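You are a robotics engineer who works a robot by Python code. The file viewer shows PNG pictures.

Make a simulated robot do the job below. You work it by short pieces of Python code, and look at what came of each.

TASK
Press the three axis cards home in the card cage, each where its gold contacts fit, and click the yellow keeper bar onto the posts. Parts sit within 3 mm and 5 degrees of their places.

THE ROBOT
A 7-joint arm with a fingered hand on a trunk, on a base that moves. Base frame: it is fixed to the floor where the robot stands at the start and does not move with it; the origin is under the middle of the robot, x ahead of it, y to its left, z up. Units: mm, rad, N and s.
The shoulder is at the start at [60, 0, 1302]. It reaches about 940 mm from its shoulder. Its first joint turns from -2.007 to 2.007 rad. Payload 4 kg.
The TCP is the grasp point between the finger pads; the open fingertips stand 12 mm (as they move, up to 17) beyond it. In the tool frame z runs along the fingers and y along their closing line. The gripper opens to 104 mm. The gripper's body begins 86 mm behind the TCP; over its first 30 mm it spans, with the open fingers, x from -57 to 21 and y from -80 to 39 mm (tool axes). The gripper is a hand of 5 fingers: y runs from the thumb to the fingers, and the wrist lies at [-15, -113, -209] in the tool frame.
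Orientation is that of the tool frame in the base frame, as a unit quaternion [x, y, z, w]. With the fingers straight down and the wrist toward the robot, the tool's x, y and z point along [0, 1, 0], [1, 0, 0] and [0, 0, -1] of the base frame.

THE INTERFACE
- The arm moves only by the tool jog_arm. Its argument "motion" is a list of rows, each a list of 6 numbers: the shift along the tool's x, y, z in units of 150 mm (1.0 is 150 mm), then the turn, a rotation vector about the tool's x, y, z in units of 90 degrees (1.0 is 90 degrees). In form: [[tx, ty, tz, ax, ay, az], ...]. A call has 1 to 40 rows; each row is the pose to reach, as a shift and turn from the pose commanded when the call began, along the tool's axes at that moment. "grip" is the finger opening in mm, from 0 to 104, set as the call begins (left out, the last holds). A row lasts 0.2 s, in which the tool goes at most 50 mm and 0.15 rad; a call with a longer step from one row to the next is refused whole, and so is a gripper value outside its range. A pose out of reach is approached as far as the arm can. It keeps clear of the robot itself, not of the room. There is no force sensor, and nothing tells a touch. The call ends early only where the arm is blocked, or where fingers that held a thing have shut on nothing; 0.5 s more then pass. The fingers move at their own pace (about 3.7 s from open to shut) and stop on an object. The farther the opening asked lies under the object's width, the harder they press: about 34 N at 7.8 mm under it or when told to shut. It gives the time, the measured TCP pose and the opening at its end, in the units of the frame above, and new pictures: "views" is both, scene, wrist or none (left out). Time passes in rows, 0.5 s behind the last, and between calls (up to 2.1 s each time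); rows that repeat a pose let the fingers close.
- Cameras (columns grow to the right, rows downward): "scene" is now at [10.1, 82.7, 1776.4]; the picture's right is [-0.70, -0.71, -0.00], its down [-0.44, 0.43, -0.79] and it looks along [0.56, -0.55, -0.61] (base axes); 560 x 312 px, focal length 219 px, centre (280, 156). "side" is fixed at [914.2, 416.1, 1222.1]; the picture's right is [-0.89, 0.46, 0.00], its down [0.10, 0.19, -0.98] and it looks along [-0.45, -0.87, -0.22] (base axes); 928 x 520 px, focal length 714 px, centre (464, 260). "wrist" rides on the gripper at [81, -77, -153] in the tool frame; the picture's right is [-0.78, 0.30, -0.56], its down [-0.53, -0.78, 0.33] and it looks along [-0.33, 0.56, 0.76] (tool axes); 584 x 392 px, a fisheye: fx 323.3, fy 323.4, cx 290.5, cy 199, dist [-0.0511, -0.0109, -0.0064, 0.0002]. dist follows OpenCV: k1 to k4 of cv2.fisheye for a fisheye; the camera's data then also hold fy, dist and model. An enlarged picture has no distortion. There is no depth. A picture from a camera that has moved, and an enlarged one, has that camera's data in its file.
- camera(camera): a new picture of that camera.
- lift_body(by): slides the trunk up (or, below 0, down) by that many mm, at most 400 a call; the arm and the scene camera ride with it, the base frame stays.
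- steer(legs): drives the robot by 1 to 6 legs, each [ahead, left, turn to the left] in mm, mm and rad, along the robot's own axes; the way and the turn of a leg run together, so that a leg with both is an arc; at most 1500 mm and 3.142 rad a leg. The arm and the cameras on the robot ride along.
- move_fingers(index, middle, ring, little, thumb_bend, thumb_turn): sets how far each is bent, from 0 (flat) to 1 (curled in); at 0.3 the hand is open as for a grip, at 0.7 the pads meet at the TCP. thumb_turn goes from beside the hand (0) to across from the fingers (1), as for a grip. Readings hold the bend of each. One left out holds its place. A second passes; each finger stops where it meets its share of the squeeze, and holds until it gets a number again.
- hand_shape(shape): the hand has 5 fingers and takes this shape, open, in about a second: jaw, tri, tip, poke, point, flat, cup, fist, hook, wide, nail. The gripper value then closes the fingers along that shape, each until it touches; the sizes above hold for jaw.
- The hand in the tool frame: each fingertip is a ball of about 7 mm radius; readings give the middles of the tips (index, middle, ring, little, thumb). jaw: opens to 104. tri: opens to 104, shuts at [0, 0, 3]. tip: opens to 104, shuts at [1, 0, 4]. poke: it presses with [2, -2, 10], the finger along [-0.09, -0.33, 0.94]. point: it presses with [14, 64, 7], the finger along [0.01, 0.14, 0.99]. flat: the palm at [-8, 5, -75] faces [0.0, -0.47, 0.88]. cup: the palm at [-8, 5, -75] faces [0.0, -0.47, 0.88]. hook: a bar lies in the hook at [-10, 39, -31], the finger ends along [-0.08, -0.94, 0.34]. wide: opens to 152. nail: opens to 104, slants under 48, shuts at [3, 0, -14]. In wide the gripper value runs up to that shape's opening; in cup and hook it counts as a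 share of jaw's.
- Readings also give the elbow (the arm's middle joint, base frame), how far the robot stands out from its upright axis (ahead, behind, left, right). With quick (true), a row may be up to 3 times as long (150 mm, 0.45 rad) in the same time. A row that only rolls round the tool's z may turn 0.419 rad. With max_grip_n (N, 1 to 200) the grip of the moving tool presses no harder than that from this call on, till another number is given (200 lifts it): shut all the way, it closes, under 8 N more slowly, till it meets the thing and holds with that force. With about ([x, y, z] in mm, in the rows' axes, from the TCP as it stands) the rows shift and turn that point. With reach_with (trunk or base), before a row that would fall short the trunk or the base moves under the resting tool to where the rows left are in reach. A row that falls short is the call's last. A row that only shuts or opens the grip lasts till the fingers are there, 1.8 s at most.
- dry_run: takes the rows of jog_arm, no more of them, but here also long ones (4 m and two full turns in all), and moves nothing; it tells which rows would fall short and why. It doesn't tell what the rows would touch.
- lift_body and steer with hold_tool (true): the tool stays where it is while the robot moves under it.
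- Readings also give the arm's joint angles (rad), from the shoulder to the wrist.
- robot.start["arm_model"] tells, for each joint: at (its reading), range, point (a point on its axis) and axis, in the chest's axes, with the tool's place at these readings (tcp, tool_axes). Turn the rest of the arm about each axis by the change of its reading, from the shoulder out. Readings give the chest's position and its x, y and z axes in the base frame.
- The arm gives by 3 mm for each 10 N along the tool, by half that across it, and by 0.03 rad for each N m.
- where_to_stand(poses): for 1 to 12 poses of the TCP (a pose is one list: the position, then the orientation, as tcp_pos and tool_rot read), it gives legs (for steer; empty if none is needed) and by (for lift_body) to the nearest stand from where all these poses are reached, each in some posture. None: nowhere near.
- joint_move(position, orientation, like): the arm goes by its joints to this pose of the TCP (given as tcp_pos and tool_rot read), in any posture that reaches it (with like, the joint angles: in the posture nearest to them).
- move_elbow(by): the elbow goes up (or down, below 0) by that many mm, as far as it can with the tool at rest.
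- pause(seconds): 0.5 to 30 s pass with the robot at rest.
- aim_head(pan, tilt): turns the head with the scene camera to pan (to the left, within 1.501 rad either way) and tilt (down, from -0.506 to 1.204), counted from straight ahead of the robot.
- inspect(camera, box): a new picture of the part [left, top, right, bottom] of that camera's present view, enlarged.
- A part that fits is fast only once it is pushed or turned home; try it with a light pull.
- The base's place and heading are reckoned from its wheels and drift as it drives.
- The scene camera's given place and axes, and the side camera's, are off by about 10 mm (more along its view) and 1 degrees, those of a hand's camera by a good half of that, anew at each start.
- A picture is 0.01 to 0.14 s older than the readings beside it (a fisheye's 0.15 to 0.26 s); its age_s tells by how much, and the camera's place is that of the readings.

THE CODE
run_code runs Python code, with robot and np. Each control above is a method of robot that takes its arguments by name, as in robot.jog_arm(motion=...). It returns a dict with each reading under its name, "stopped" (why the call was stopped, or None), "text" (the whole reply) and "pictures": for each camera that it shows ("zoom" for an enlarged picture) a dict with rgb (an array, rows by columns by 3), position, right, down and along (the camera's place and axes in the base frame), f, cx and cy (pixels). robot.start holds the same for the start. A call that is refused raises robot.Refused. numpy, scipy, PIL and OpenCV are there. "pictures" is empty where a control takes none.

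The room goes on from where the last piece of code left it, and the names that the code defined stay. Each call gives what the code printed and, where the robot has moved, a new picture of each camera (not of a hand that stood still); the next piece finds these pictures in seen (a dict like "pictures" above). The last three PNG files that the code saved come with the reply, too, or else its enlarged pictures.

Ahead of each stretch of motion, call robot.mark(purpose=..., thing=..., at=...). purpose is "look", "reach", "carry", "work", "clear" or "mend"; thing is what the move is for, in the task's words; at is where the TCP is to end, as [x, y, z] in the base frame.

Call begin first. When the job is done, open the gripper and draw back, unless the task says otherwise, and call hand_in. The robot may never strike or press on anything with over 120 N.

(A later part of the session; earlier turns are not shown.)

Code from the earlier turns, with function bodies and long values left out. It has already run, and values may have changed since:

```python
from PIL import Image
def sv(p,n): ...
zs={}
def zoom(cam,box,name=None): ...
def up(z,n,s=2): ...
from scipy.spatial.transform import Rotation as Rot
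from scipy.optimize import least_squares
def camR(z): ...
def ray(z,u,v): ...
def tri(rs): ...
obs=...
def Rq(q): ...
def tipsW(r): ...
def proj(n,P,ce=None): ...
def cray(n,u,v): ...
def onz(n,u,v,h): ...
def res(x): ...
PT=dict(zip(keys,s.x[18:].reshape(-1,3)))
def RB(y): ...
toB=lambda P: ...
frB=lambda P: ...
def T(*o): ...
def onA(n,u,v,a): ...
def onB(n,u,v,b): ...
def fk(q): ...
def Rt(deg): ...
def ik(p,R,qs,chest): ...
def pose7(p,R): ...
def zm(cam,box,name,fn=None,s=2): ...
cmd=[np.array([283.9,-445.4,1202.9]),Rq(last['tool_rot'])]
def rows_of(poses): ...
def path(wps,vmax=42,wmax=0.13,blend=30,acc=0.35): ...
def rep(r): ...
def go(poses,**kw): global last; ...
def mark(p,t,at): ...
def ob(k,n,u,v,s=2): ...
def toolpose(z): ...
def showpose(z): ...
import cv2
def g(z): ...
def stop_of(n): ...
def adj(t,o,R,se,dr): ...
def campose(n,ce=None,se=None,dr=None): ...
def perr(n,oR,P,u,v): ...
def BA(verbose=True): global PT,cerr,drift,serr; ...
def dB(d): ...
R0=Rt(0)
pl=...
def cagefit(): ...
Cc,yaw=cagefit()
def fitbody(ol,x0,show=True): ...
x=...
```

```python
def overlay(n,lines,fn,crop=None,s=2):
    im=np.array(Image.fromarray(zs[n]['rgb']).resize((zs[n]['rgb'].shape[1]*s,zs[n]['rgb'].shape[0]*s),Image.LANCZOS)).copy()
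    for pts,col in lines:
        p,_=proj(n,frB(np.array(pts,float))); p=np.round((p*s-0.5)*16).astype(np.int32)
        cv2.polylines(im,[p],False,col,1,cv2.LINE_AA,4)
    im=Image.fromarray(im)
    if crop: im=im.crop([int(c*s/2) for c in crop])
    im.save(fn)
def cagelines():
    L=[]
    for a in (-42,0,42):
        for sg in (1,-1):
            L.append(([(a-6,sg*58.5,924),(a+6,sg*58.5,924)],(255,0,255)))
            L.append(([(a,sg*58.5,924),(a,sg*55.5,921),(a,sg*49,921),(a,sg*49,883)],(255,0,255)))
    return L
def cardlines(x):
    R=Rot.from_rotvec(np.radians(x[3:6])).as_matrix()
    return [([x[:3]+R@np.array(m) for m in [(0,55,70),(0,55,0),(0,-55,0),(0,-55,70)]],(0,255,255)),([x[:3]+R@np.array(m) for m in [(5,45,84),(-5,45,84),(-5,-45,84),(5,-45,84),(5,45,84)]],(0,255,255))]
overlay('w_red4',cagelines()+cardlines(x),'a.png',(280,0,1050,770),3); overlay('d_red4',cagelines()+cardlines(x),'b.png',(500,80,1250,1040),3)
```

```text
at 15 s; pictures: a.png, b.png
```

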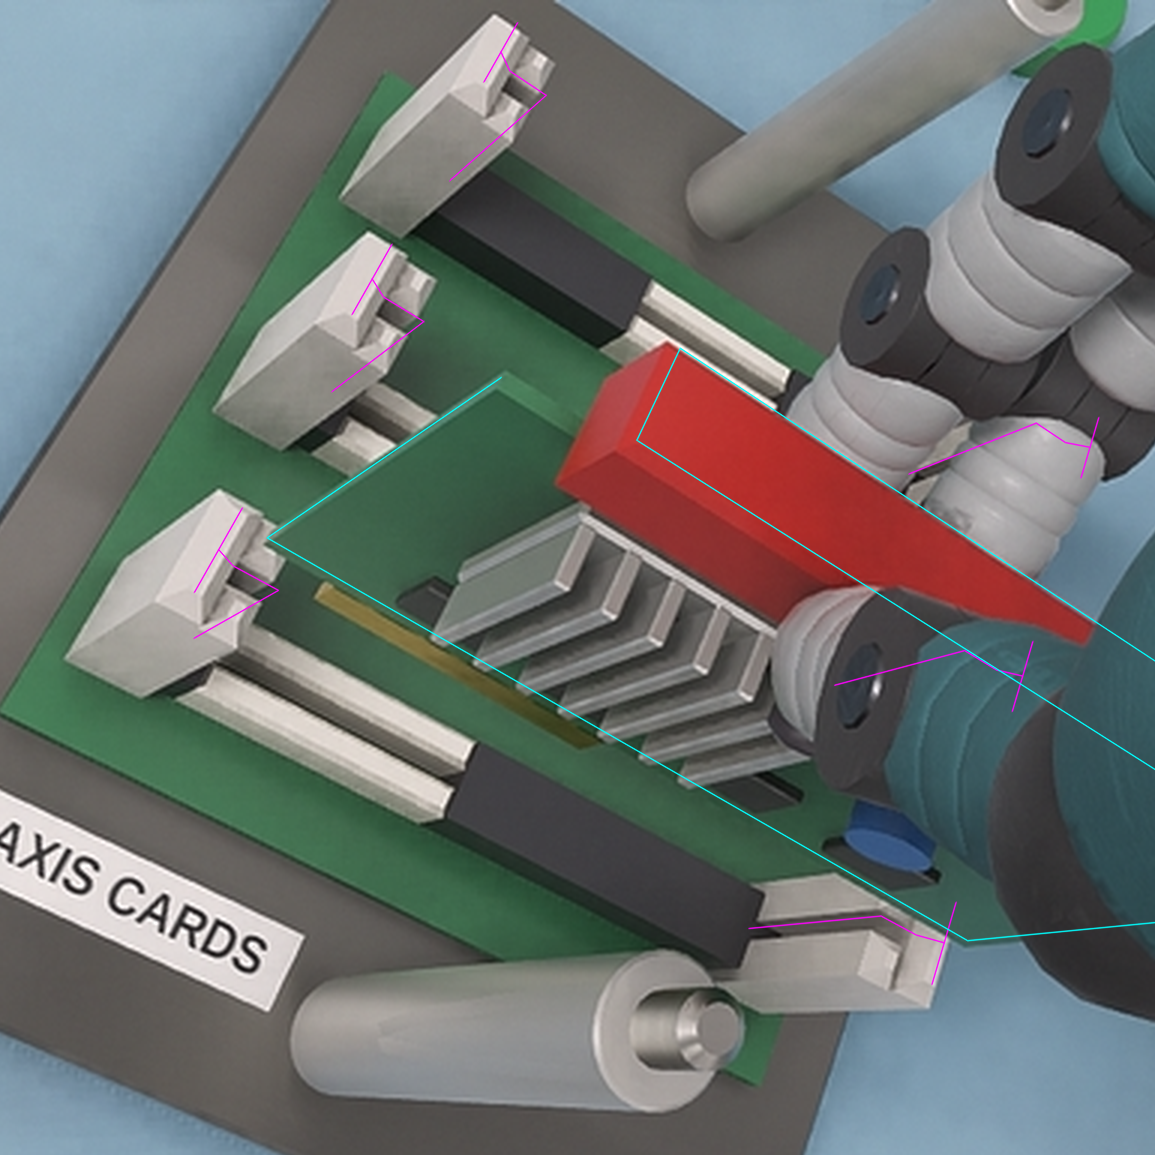

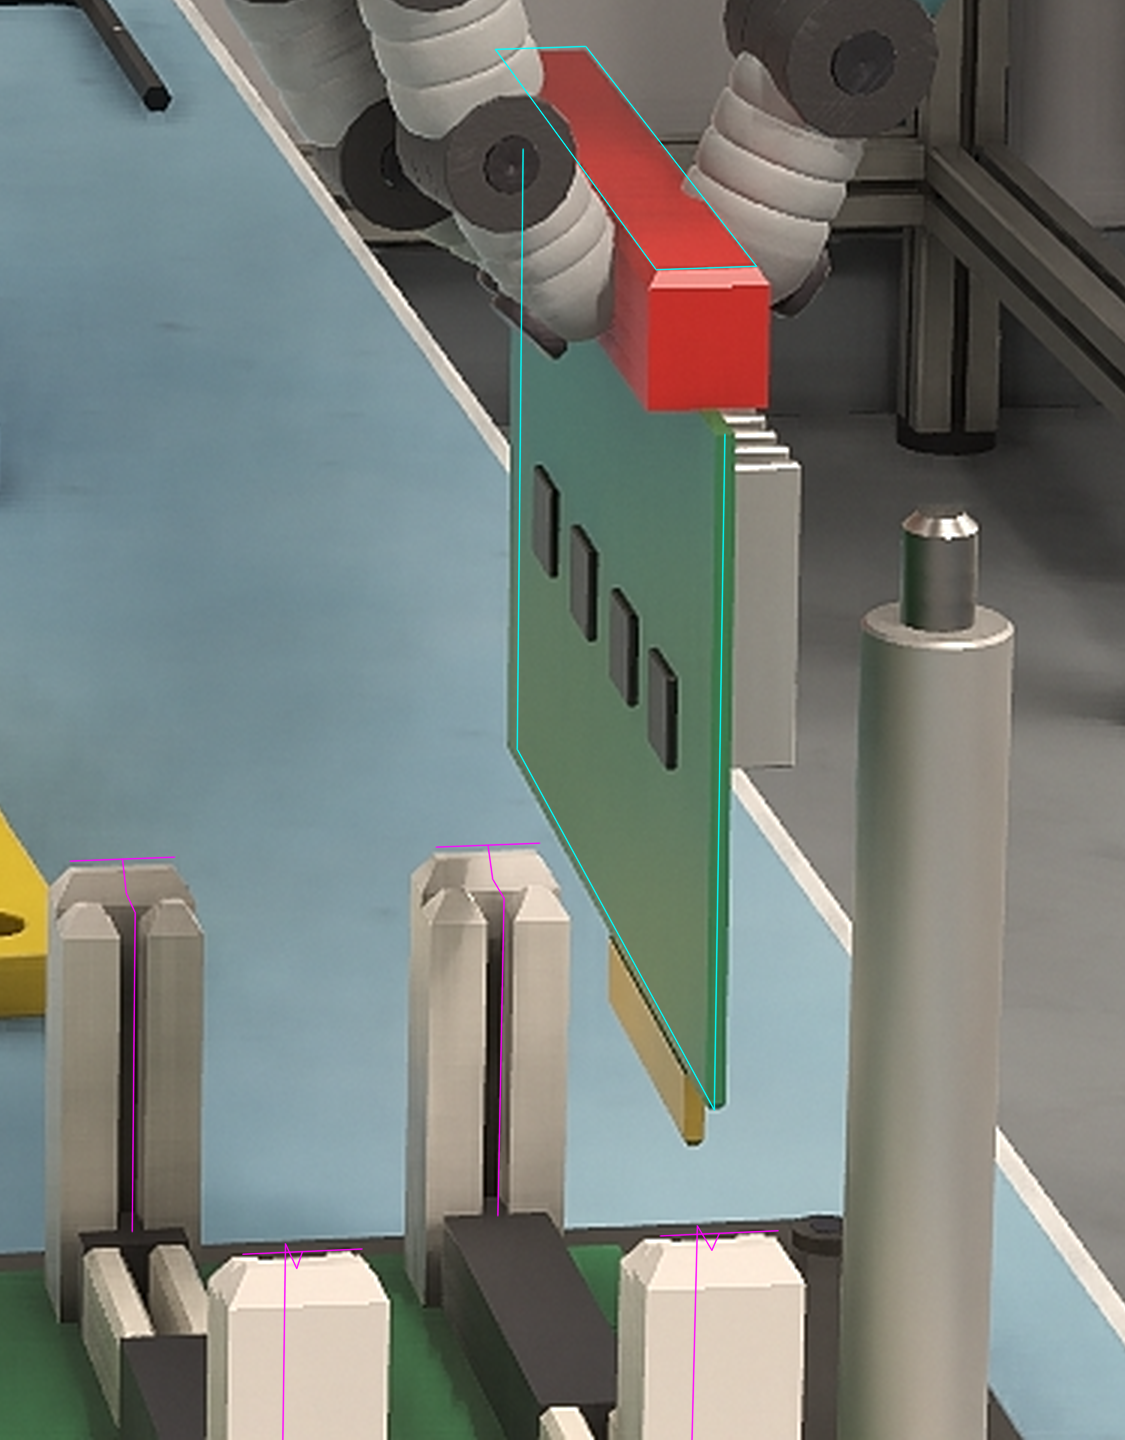

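```python
def placer(x):
    """tool command that brings the held body (measured pose x in bench axes) to a wanted place, square"""
    p0,R0=cmd[0].copy(),cmd[1].copy(); D=RB(yaw)@Rot.from_rotvec(-np.radians(x[3:6])).as_matrix()@RB(yaw).T; o=frB(x[:3])
    return lambda t,v=None:((frB(t)+D@(p0-o),D@R0)+((v,) if v else ()))
pc=placer(x)
r=go(path([pc([-42,0,928],6),pc([-42,0,916],6),pc([-42,0,893],10)]))
zm('side',[450,290,630,430],'d_red5','a.png')
showpose(zm('wrist',[130,170,350,390],'w_red5','b.png'))
```

```text
stopped None t 16.5 tcpB [-41.85  14.19 974.4 ] cmdB [-42.3   12.3  973.61] roterr deg(B) [-0.3  -0.01 -0.03] grip 4.3
 tips [7.7, 10.5, 4.1] [-8.5, 8.9, 4.3] [0.0, -11.2, 2.5] q [1.484, 1.129, 0.78, 2.288, 0.318, -0.628, -1.21] chest [110.6, -45.3, 1302.7]
tool [-42.6   14.4  974.66] rot vs cmd [-0.11  0.06  0.17]
at 17 s; pictures: scene, wrist, side, a.png, b.png
```

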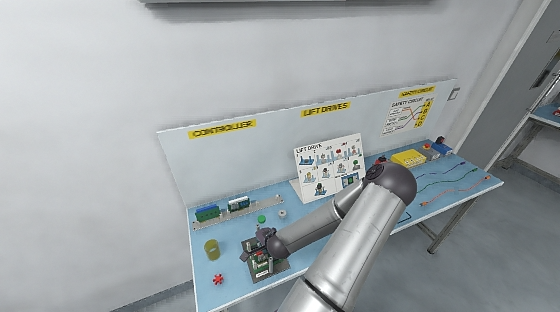

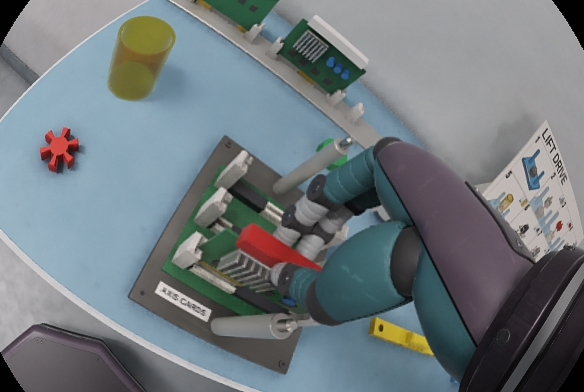

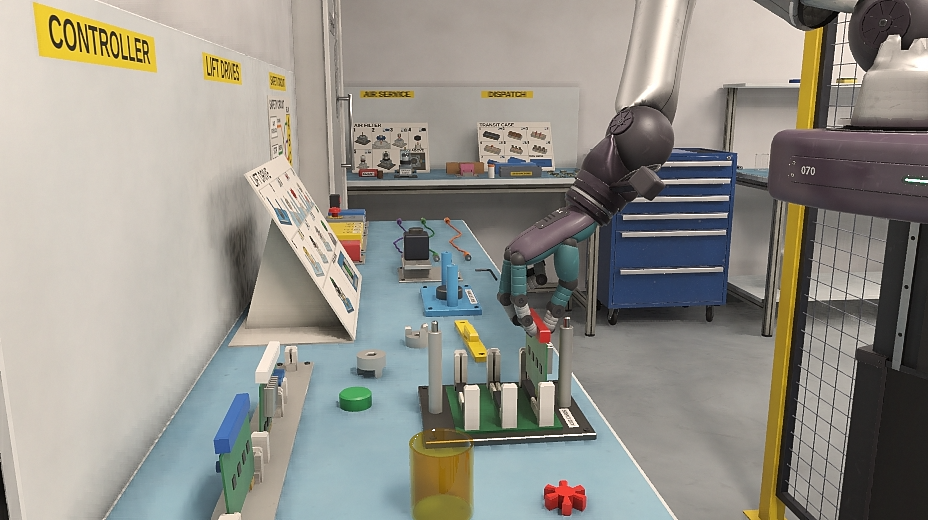

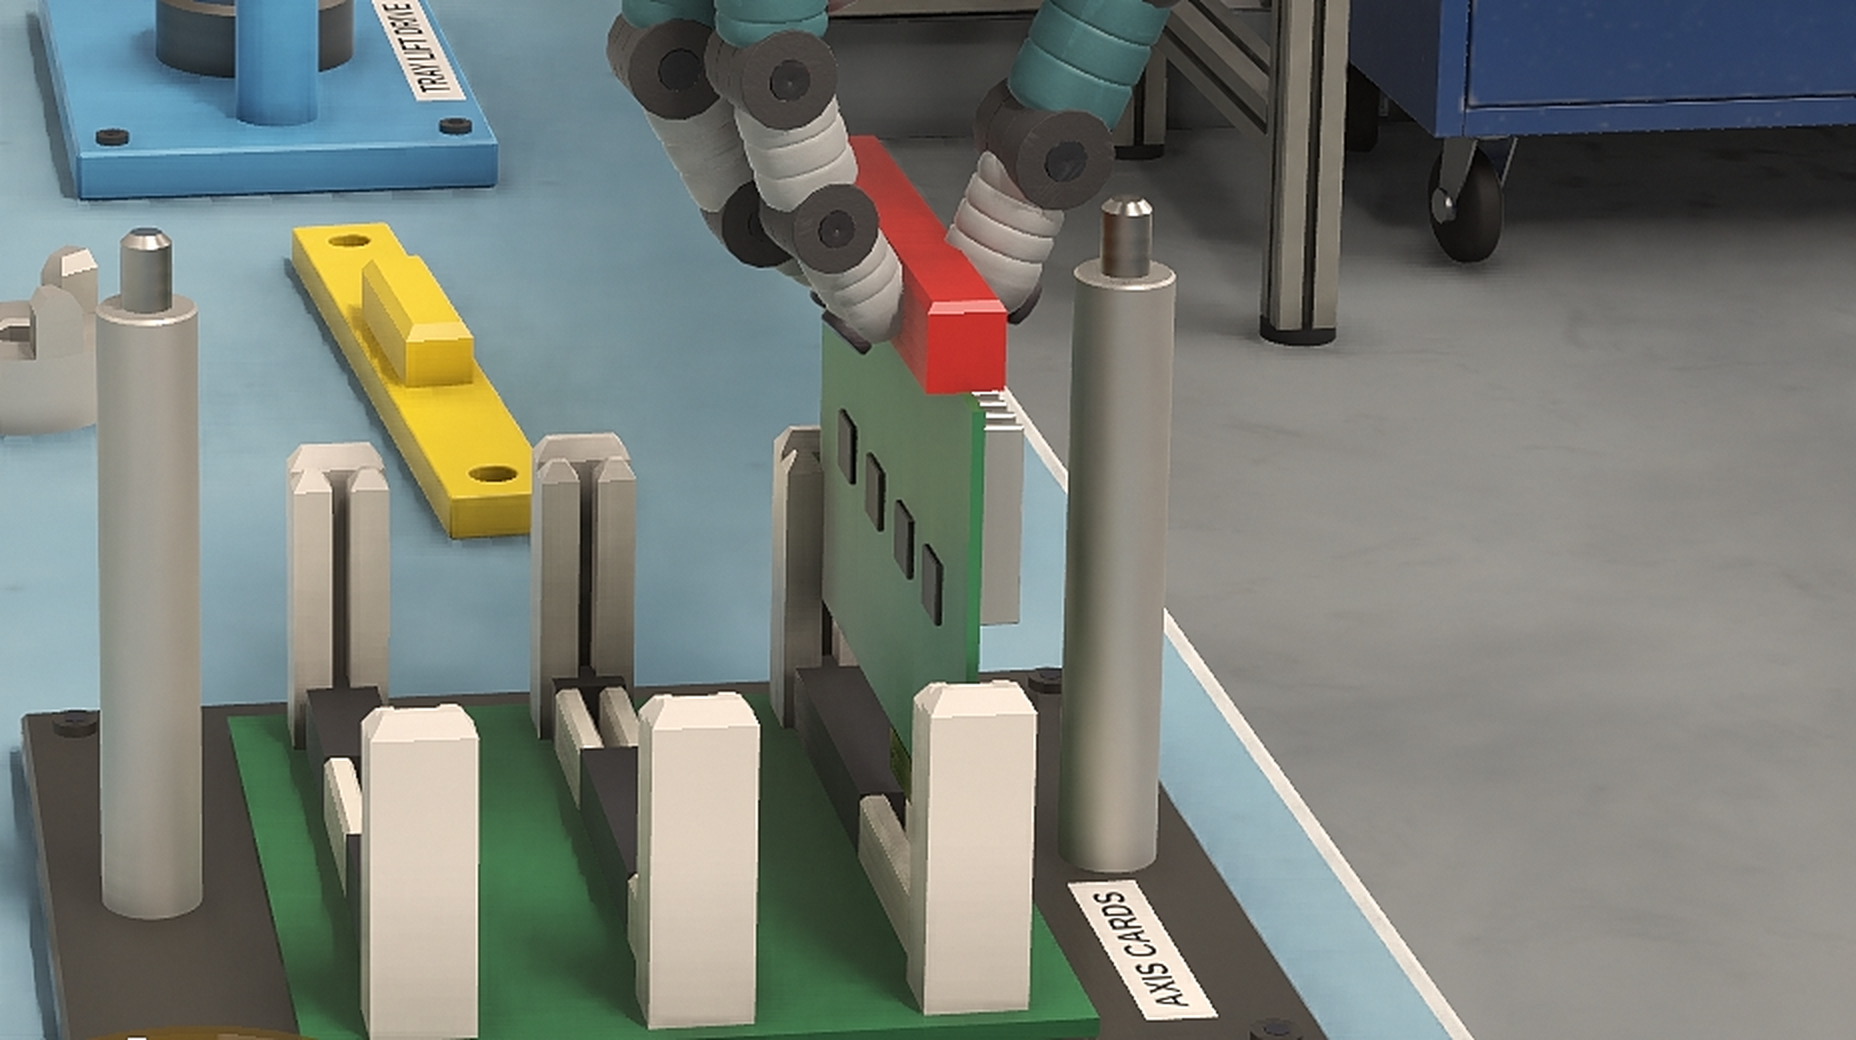

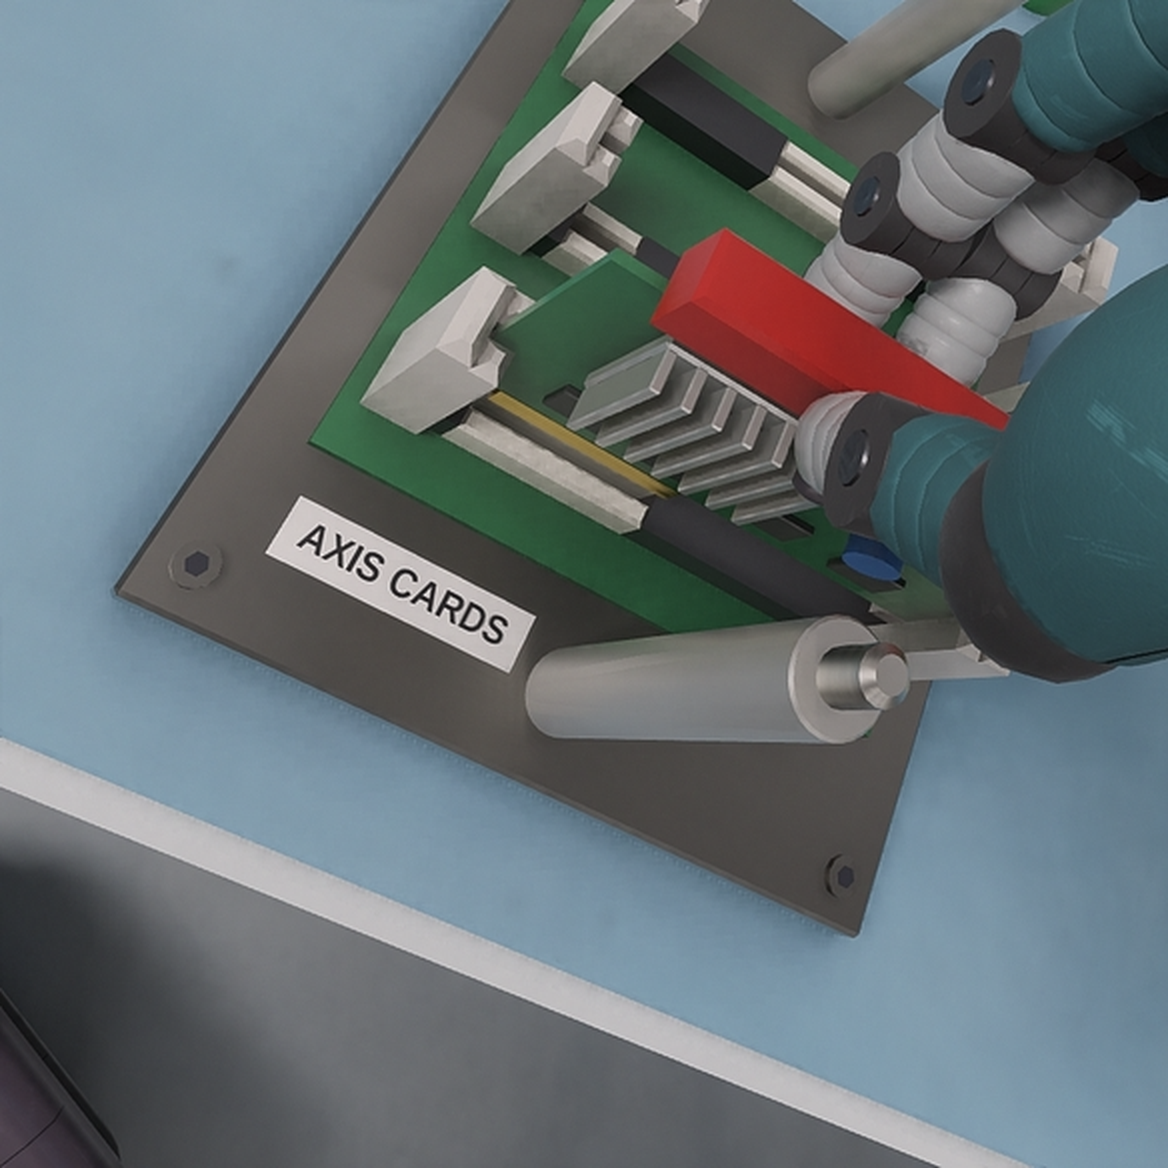

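```python
ob('cNL','w_red5',197,563); ob('cNR','w_red5',846,876); ob('pN','w_red5',890,676)
mark('work','red axis card',pc([-42,0,883])[0])
r=go(path([pc([-42,0,877],4)]))
zm('side',[450,290,630,430],'d_red6','a.png')
showpose(zm('wrist',[130,170,350,390],'w_red6','b.png'))
```

```text
stopped None t 18.0 tcpB [-42.47  15.24 962.7 ] cmdB [-42.3   12.3  957.61] roterr deg(B) [-0.26 -0.16  0.04] grip 4.7
 tips [8.6, 8.7, 4.0] [-9.4, 9.1, 3.7] [0.0, -11.2, 2.5] q [1.475, 1.175, 0.761, 2.271, 0.281, -0.649, -1.204] chest [109.9, -44.2, 1301.7]
tool [-42.09  14.51 963.21] rot vs cmd [-0.08 -0.14  0.11]
at 18 s; pictures: scene, wrist, side, a.png, b.png
```

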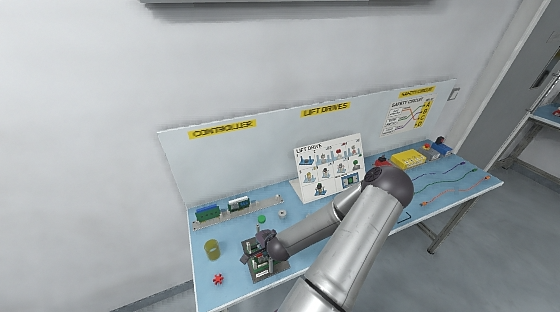

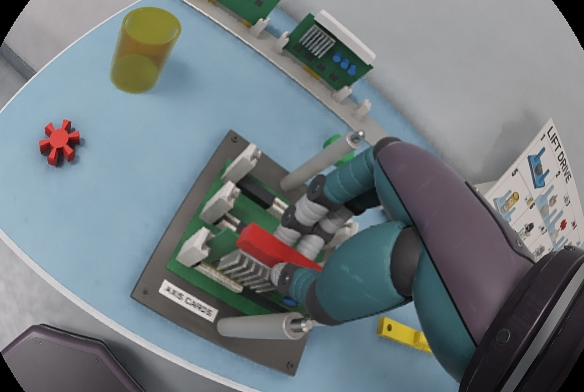

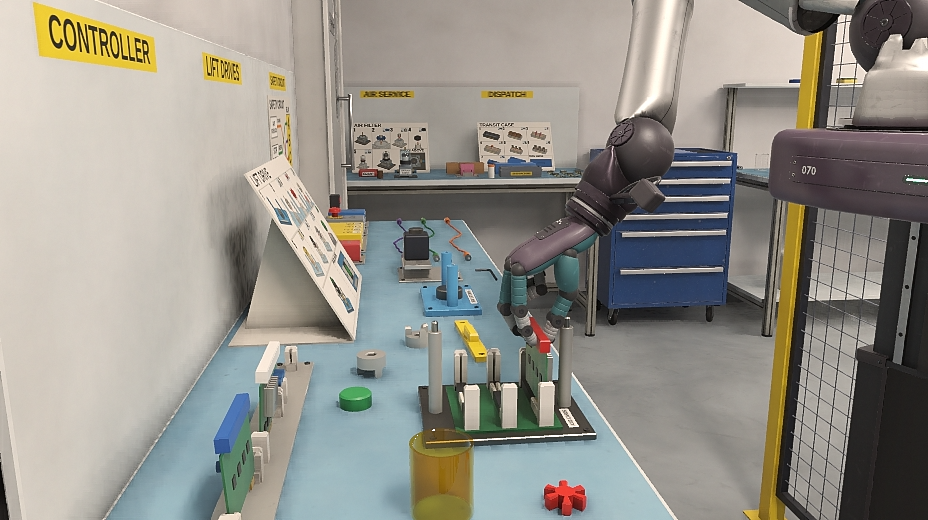

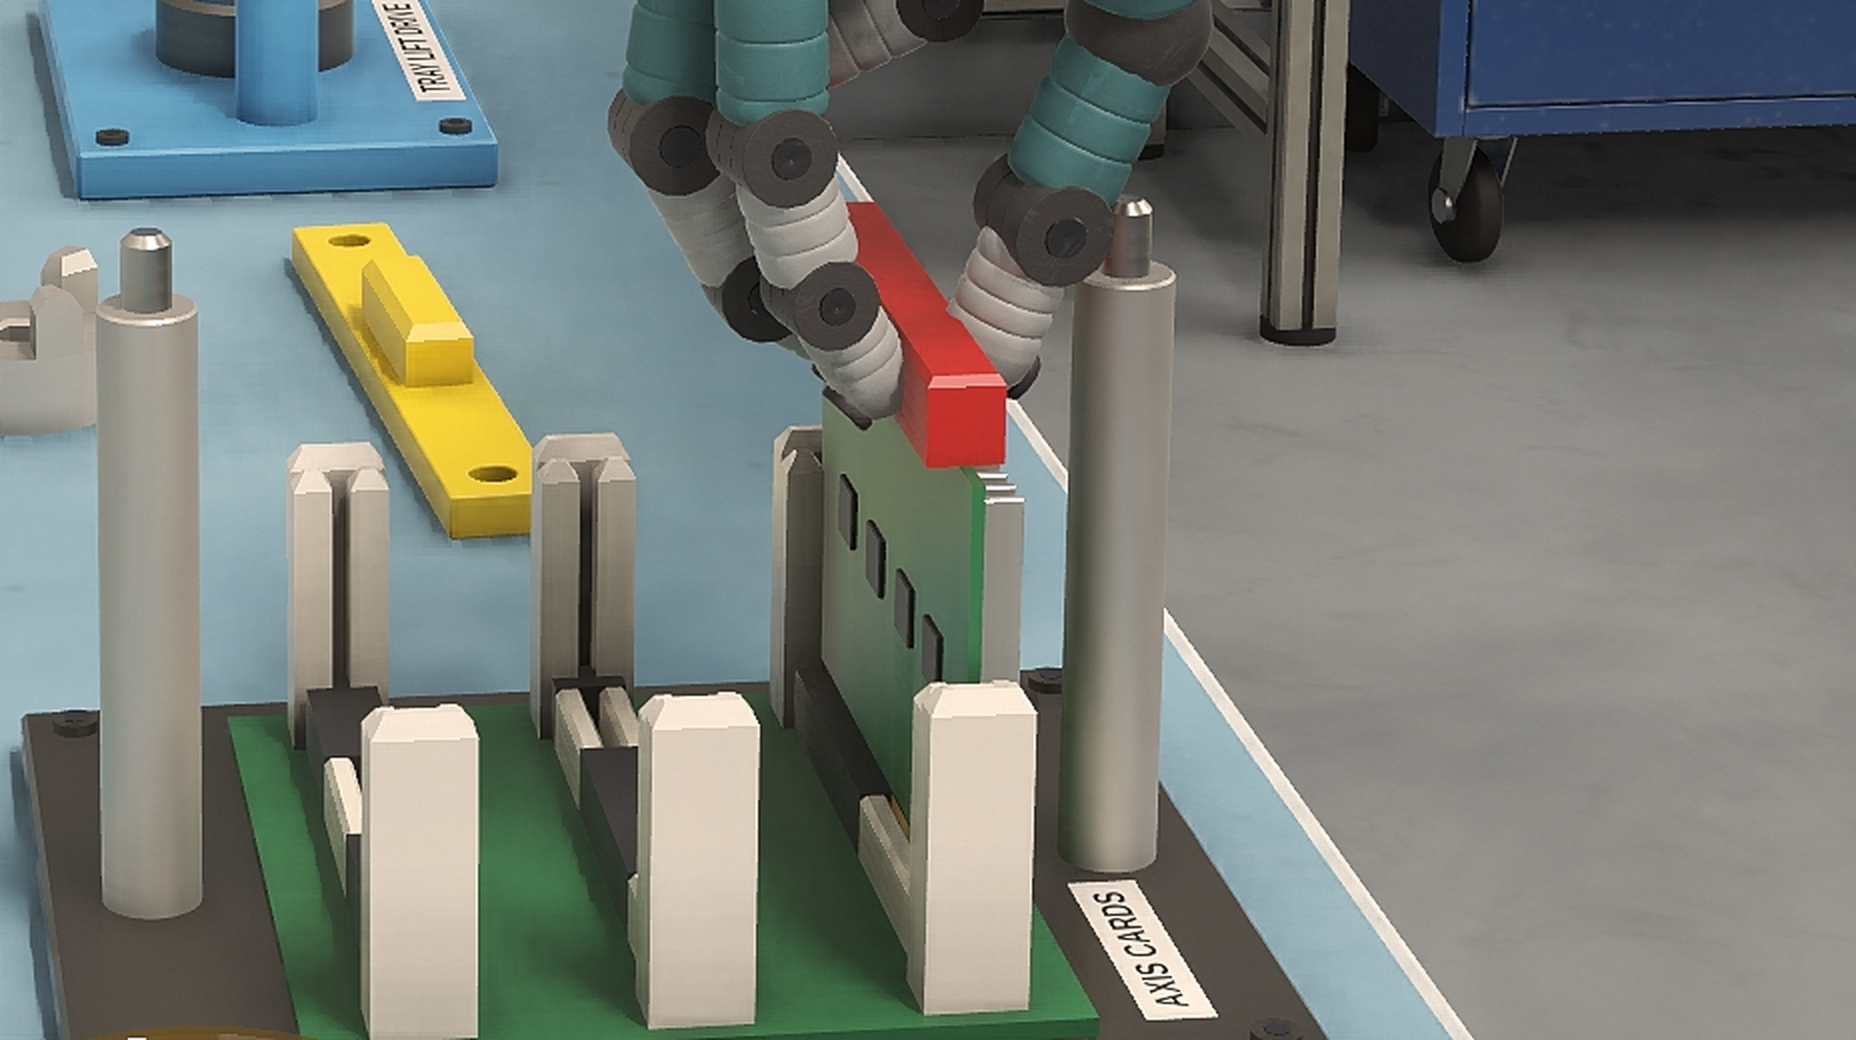

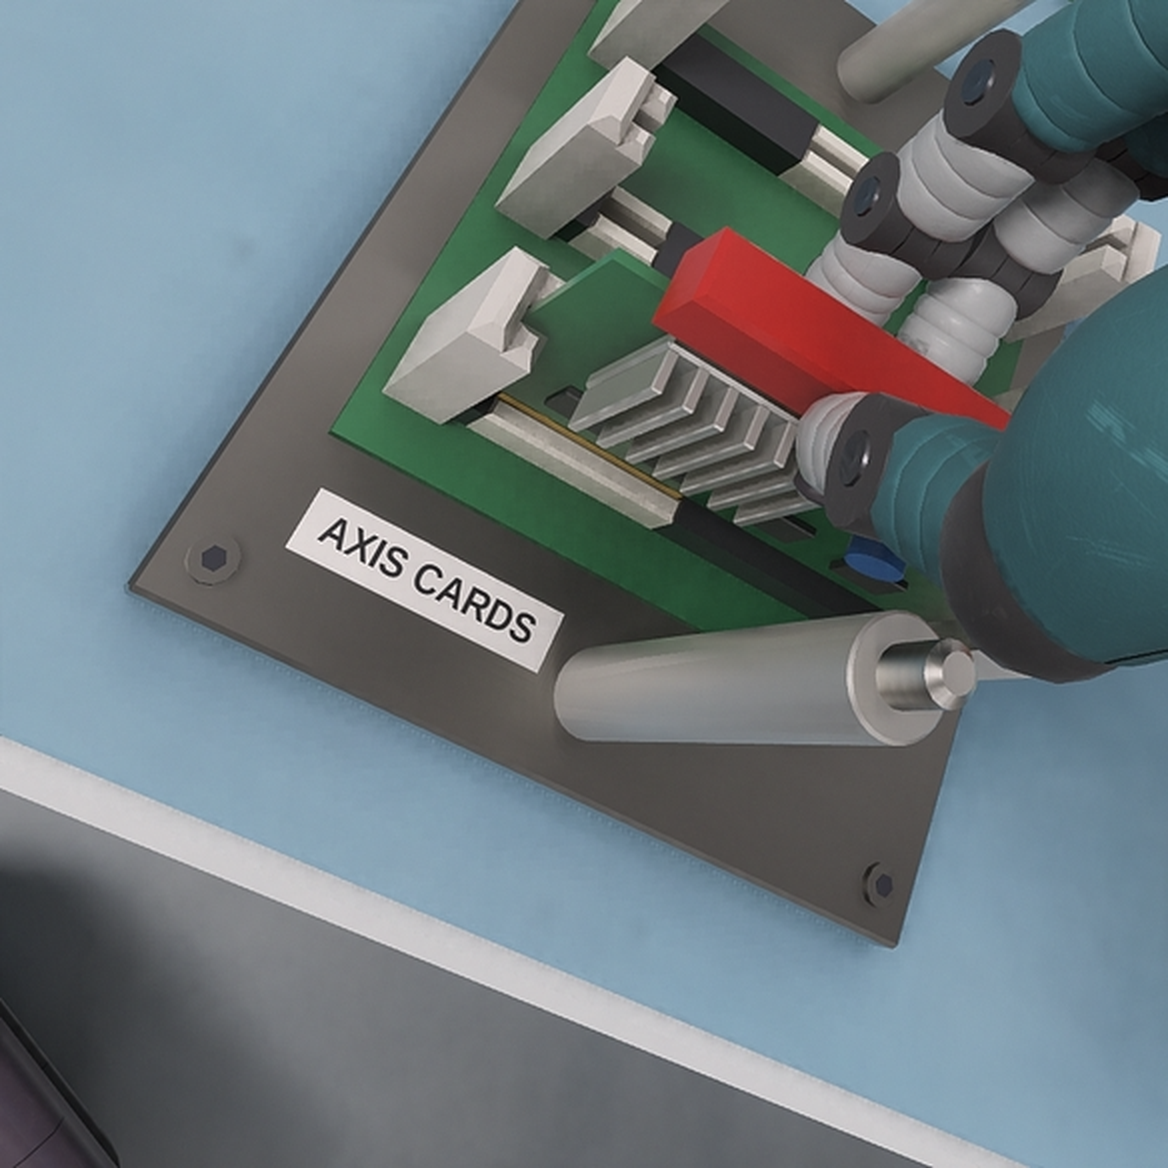

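```python
ob('cNL','w_red6',213,557); ob('cNR','w_red6',884,886); ob('pN','w_red6',957,673)
BA(False)
print(onB('d_red6',822/2,658/2,-55),onB('d_red6',978/2,487/2,55),onB('d_red6',966/2,375/2,45),onB('d_red6',872/2,202/2,-45))
print(onB('d_red5',822/2,597/2,-55),onB('d_red5',978/2,412/2,55),onB('d_red5',966/2,301/2,45),onB('d_red5',873/2,136/2,-45))
zm('side',[505,365,565,420],'d_red6z','a.png')
zm('wrist',[195,245,265,300],'w_red6z','b.png')
```

```text
[-41.78 -55.   882.19] [-42.23  55.   952.79] [-42.33  45.   966.89] [-46.72 -45.   966.59]
[-41.58 -55.   893.3 ] [-41.94  55.   964.52] [-42.04  45.   978.51] [-46.66 -45.   978.01]
at 18 s; pictures: a.png, b.png
```

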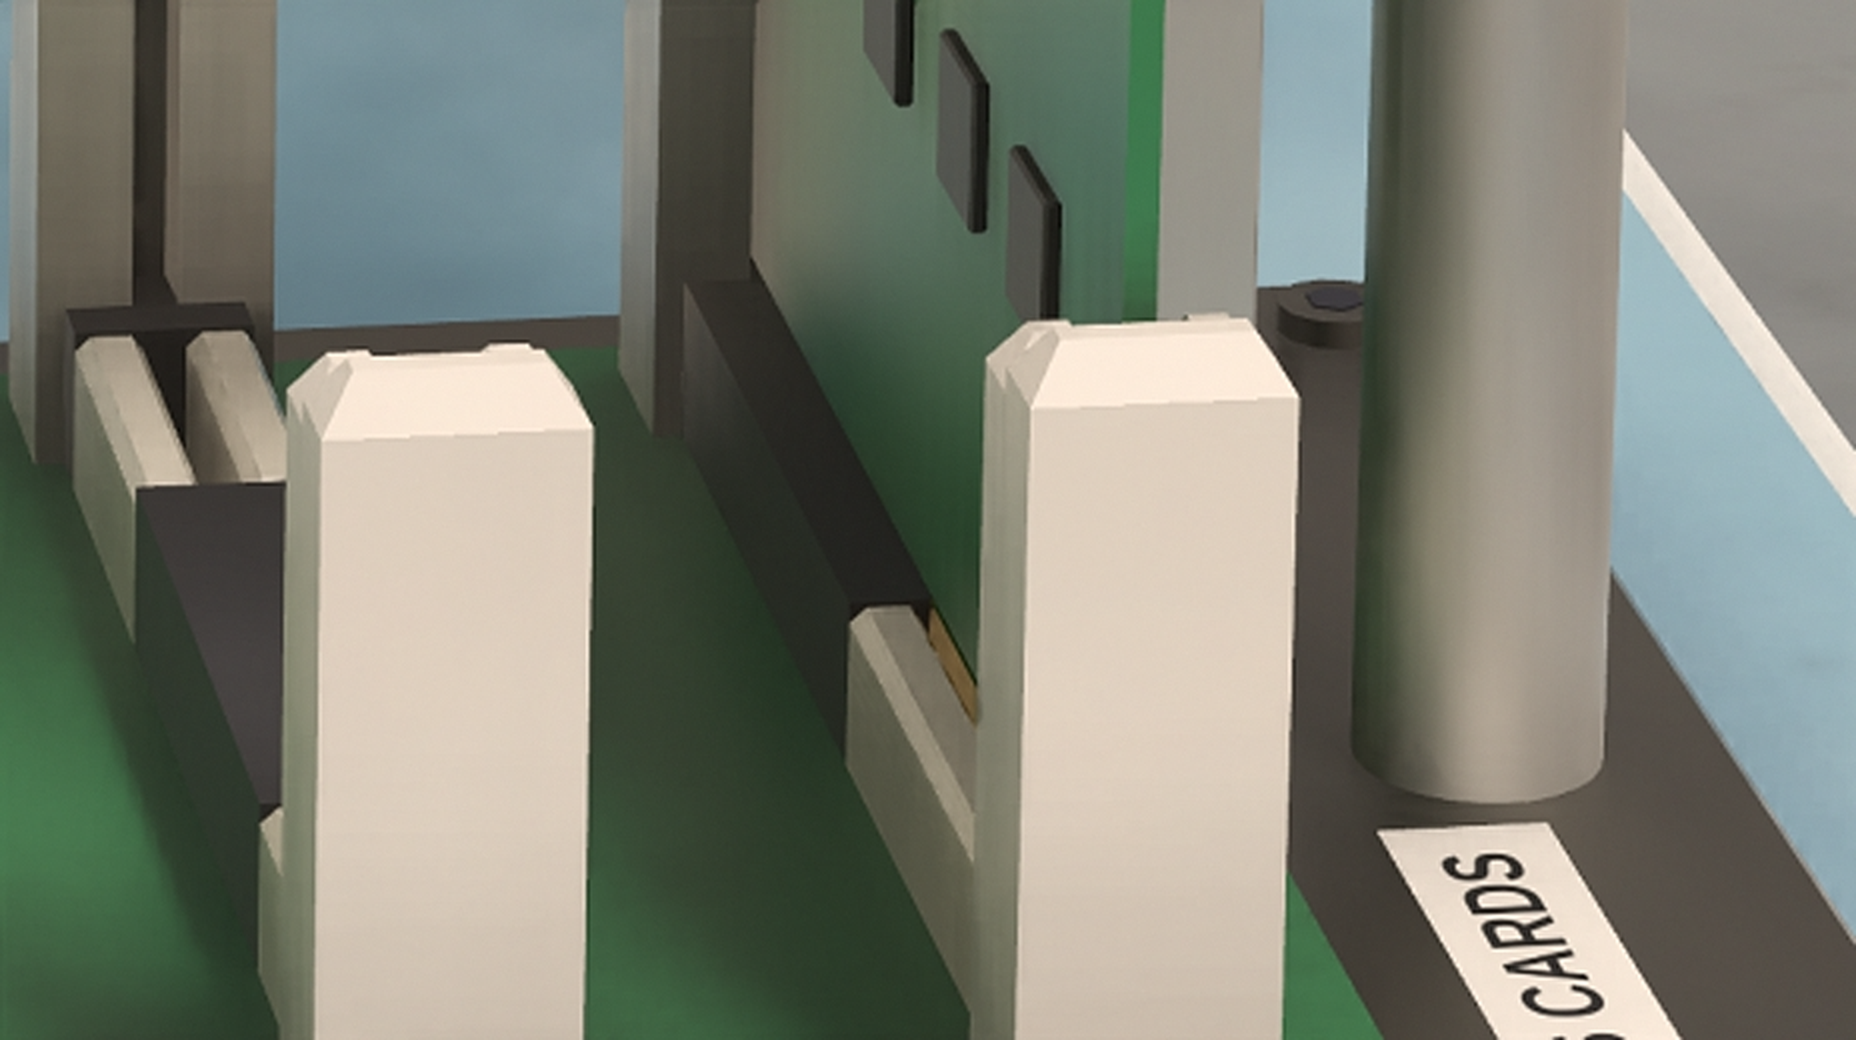

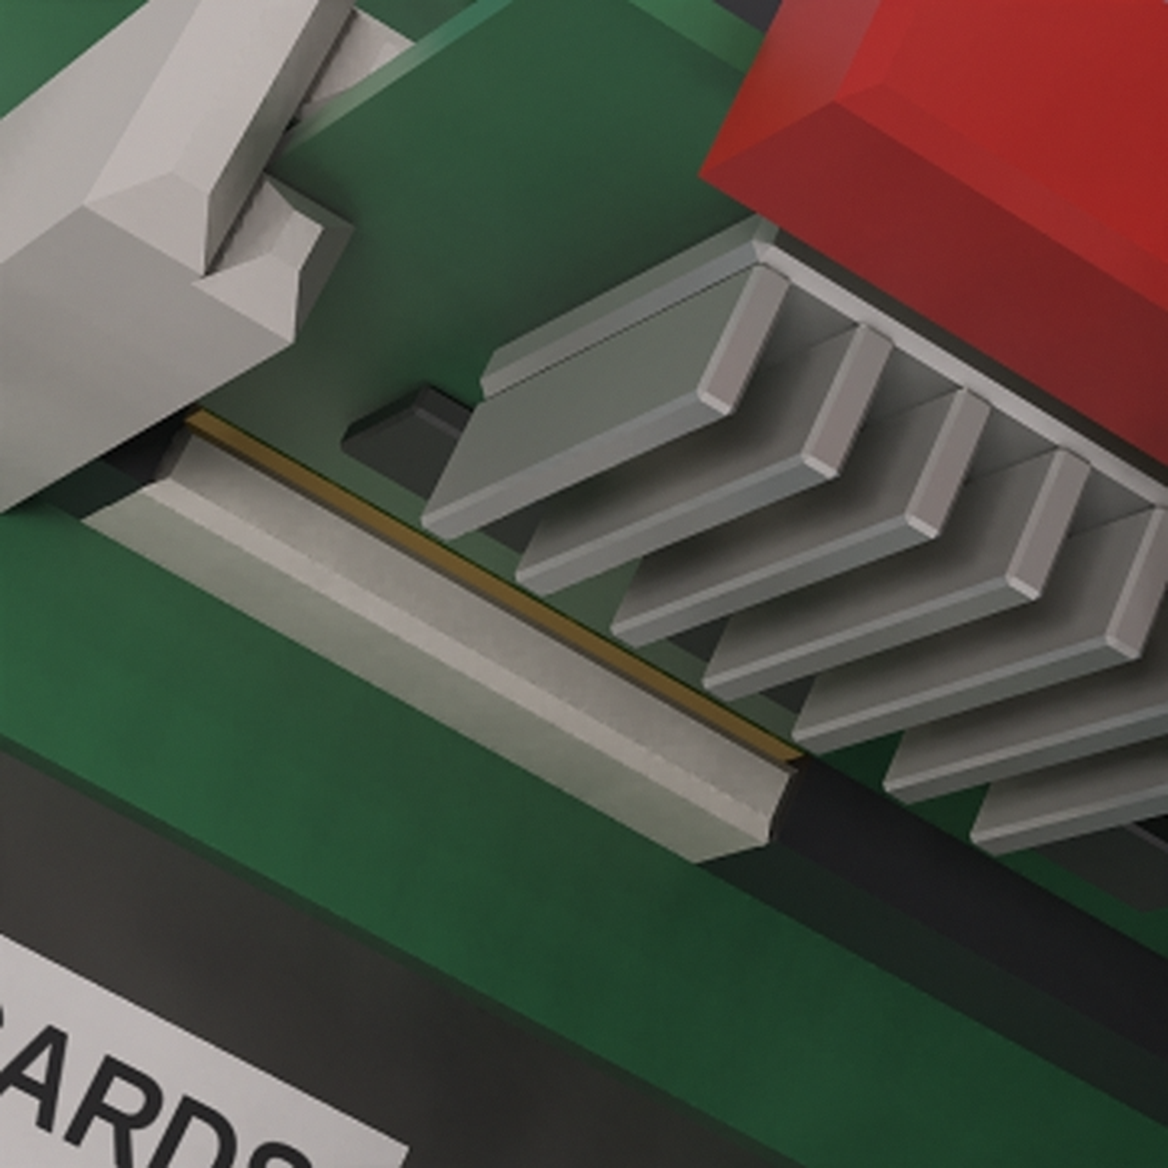

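```python
r=go(path([pc([-42,0,883.6],4)]))
zm('side',[450,290,630,430],'d_red7','a.png')
zm('side',[505,365,565,420],'d_red7z')
def shift(n1,n2,box,m=25):
    x0,y0,x1,y1=[int(v/2) for v in box]
    a=zs[n1]['rgb'][y0:y1,x0:x1].astype(np.float32); X0,Y0=max(0,x0-m),max(0,y0-m); b=zs[n2]['rgb'][Y0:y1+m,X0:x1+m].astype(np.float32)
    c=cv2.matchTemplate(b,a,cv2.TM_CCOEFF_NORMED); j,i=np.unravel_index(c.argmax(),c.shape)
    f=lambda l,m_,r_:0.5*(l-r_)/(l-2*m_+r_)
    dx=i+X0-x0+(f(*c[j,i-1:i+2]) if 0<i<c.shape[1]-1 else 0); dy=j+Y0-y0+(f(*c[j-1:j+2,i]) if 0<j<c.shape[0]-1 else 0)
    return np.array([dx,-dy])*800/zs[n1]['f'],round(float(c.max()),3)
print('card moved (right, up) mm',shift('d_red6','d_red7',(915,365,1000,520)),shift('d_red6z','d_red7z',(920,20,1080,300)))
```

```text
stopped None t 19.0 tcpB [-42.73  14.81 963.8 ] cmdB [-42.3   12.3  964.21] roterr deg(B) [ 0.02  0.06 -0.12] grip 4.7
 tips [7.9, 9.8, 3.6] [-9.4, 9.1, 3.7] [0.0, -11.2, 2.5] q [1.477, 1.164, 0.761, 2.274, 0.286, -0.644, -1.203] chest [111.4, -47.0, 1300.6]
card moved (right, up) mm (array([-0.02,  0.02]), 0.989) (array([0.01, 0.03]), 0.987)
at 19 s; pictures: scene, wrist, side, a.png
```

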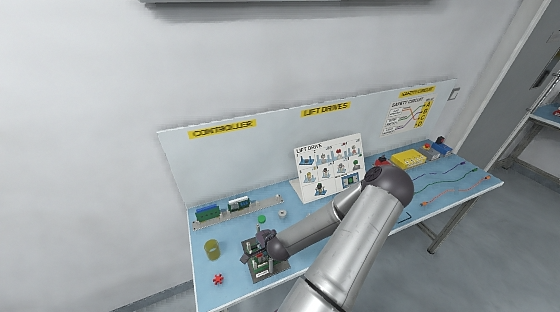

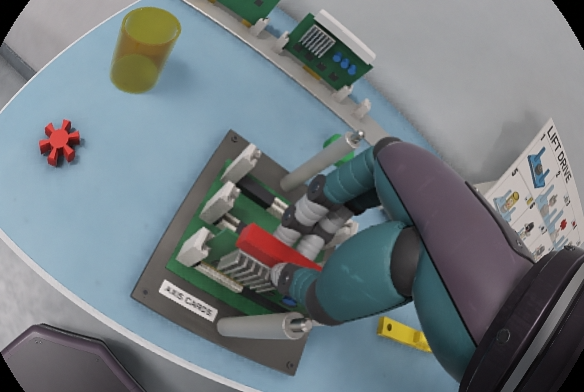

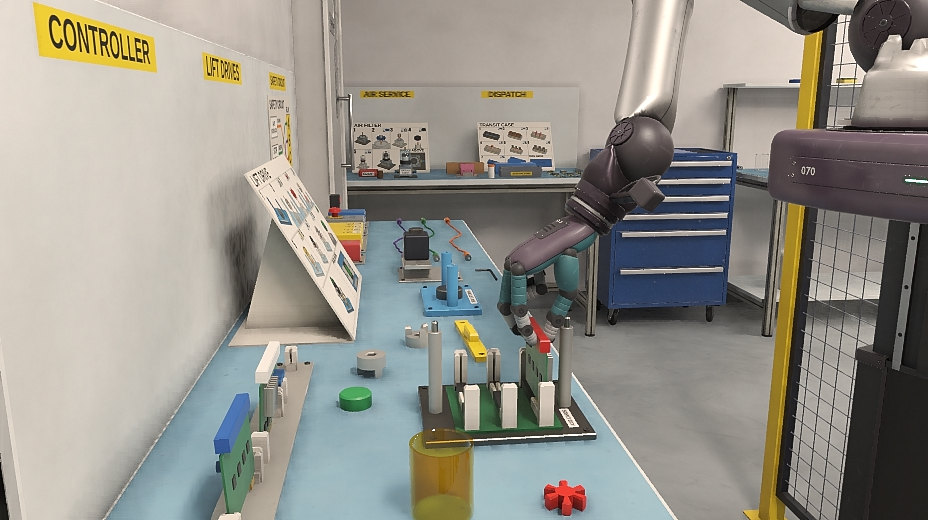

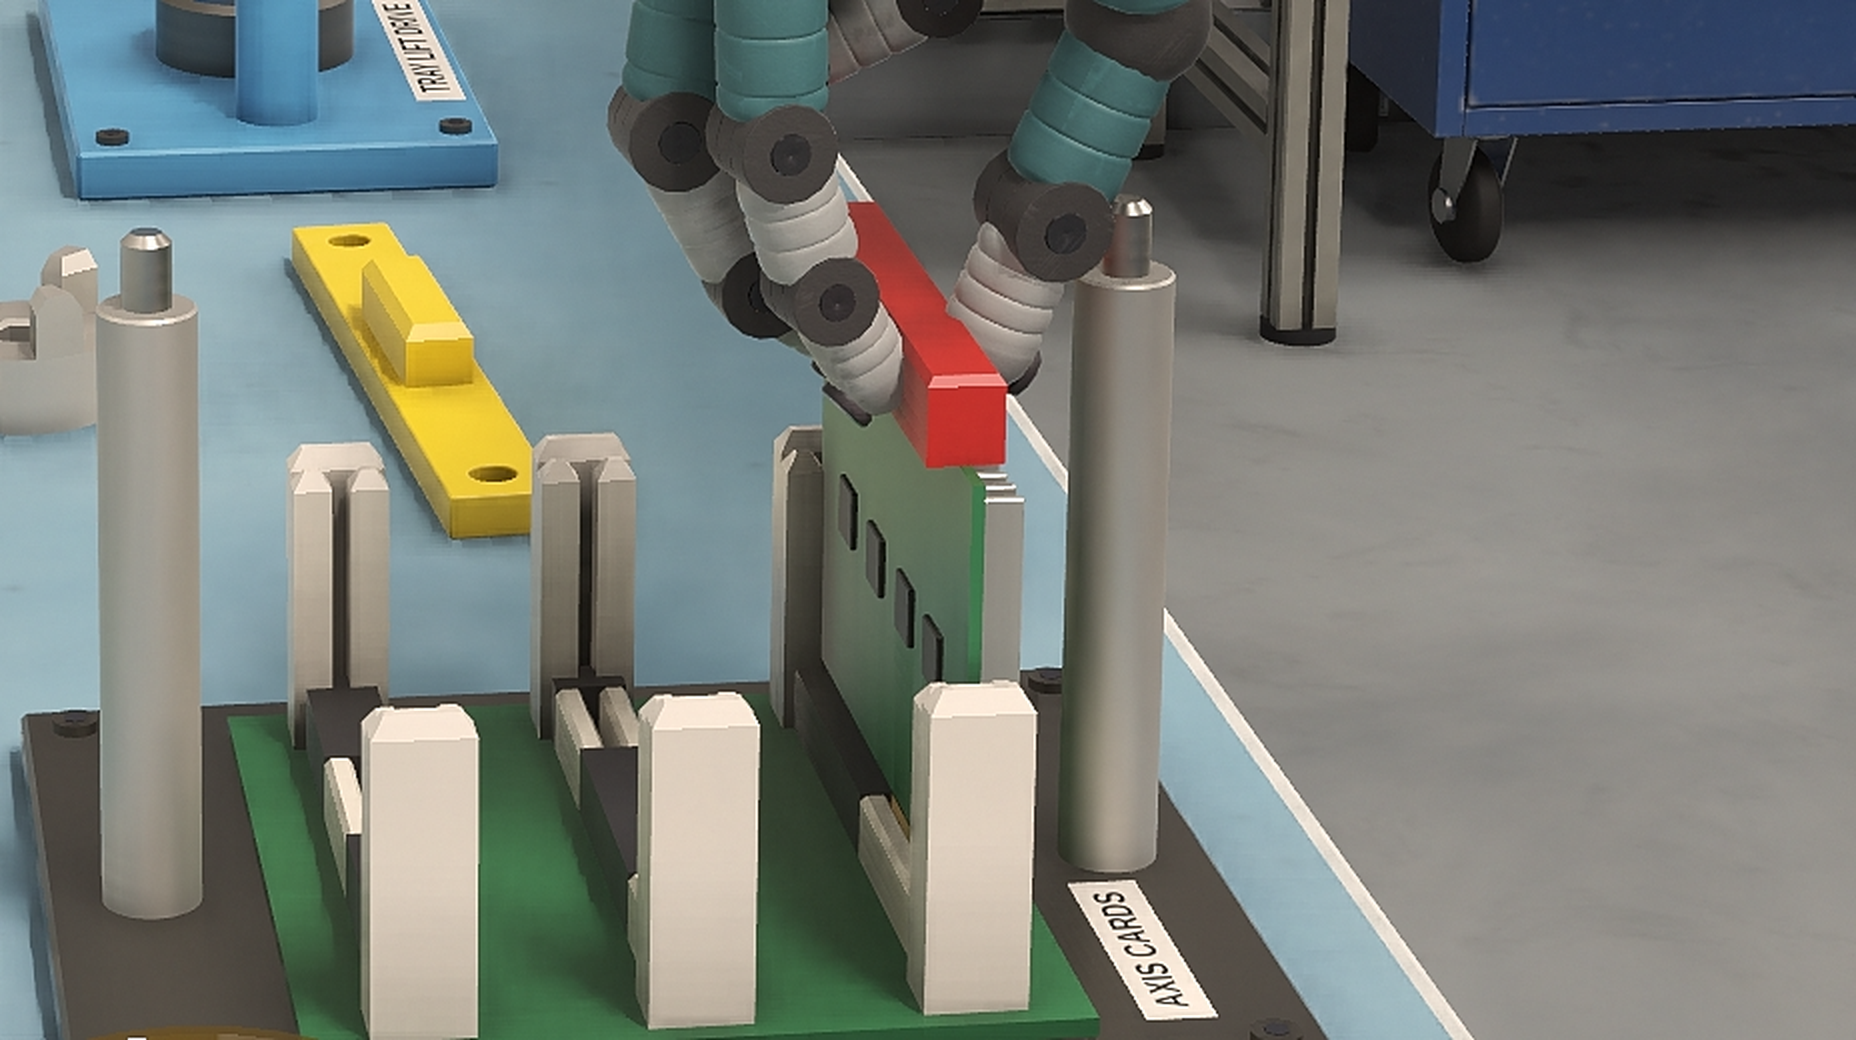

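```python
wc=toB((PT['whTNL']+PT['whTFR'])/2); bc=toB((PT['blTNL']+PT['blTFR'])/2); ra=toB((PT['rNR']+PT['rFR'])/2)[0]; print(wc,bc,ra)
R0=Rt(0); tgt=np.array([ra-0.8,wc[1]-26-1.7,957.2])
mark('clear','red axis card',frB([-42,12,1005]))
r=go([(cmd[0],cmd[1])],grip=22)
mark('reach','white axis card',frB(tgt))
r=go(path([(frB([-42,12.3,1008]),cmd[1],28),(frB([120,13,1018]),R0),(frB([tgt[0],tgt[1],1002]),R0),(frB(tgt),R0,16)]),grip=28)
zm('side',[190,290,370,440],'d_wh8','a.png')
showpose(zm('wrist',[170,150,390,370],'w_wh8','b.png'))
```

```text
[260.34  40.29 959.98] [268.04 189.69 960.04] 264.6634316665694
stopped None t 20.5 tcpB [-43.28  14.28 965.8 ] cmdB [-42.3   12.3  964.21] roterr deg(B) [-0.14  0.03 -0.12] grip 21.6
 tips [8.2, 17.8, 3.8] [-8.8, 19.4, 4.1] [-0.1, -18.8, 2.7] q [1.477, 1.161, 0.761, 2.276, 0.288, -0.642, -1.203] chest [109.8, -44.7, 1301.0]
stopped None t 24.4 tcpB [263.86  14.87 958.1 ] cmdB [263.86  12.59 957.2 ] roterr deg(B) [ 0.19 -0.13  0.2 ] grip 26.2
 tips [8.2, 20.9, 4.4] [-8.2, 21.7, 3.9] [0.0, -21.8, 2.6] q [0.424, 1.213, -0.162, 1.197, 1.201, 0.211, -1.194] chest [112.5, -44.6, 1302.4]
tool [264.16  15.88 957.3 ] rot vs cmd [ 0.27 -0.05  0.19]
at 24 s; pictures: scene, wrist, side, a.png, b.png
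```

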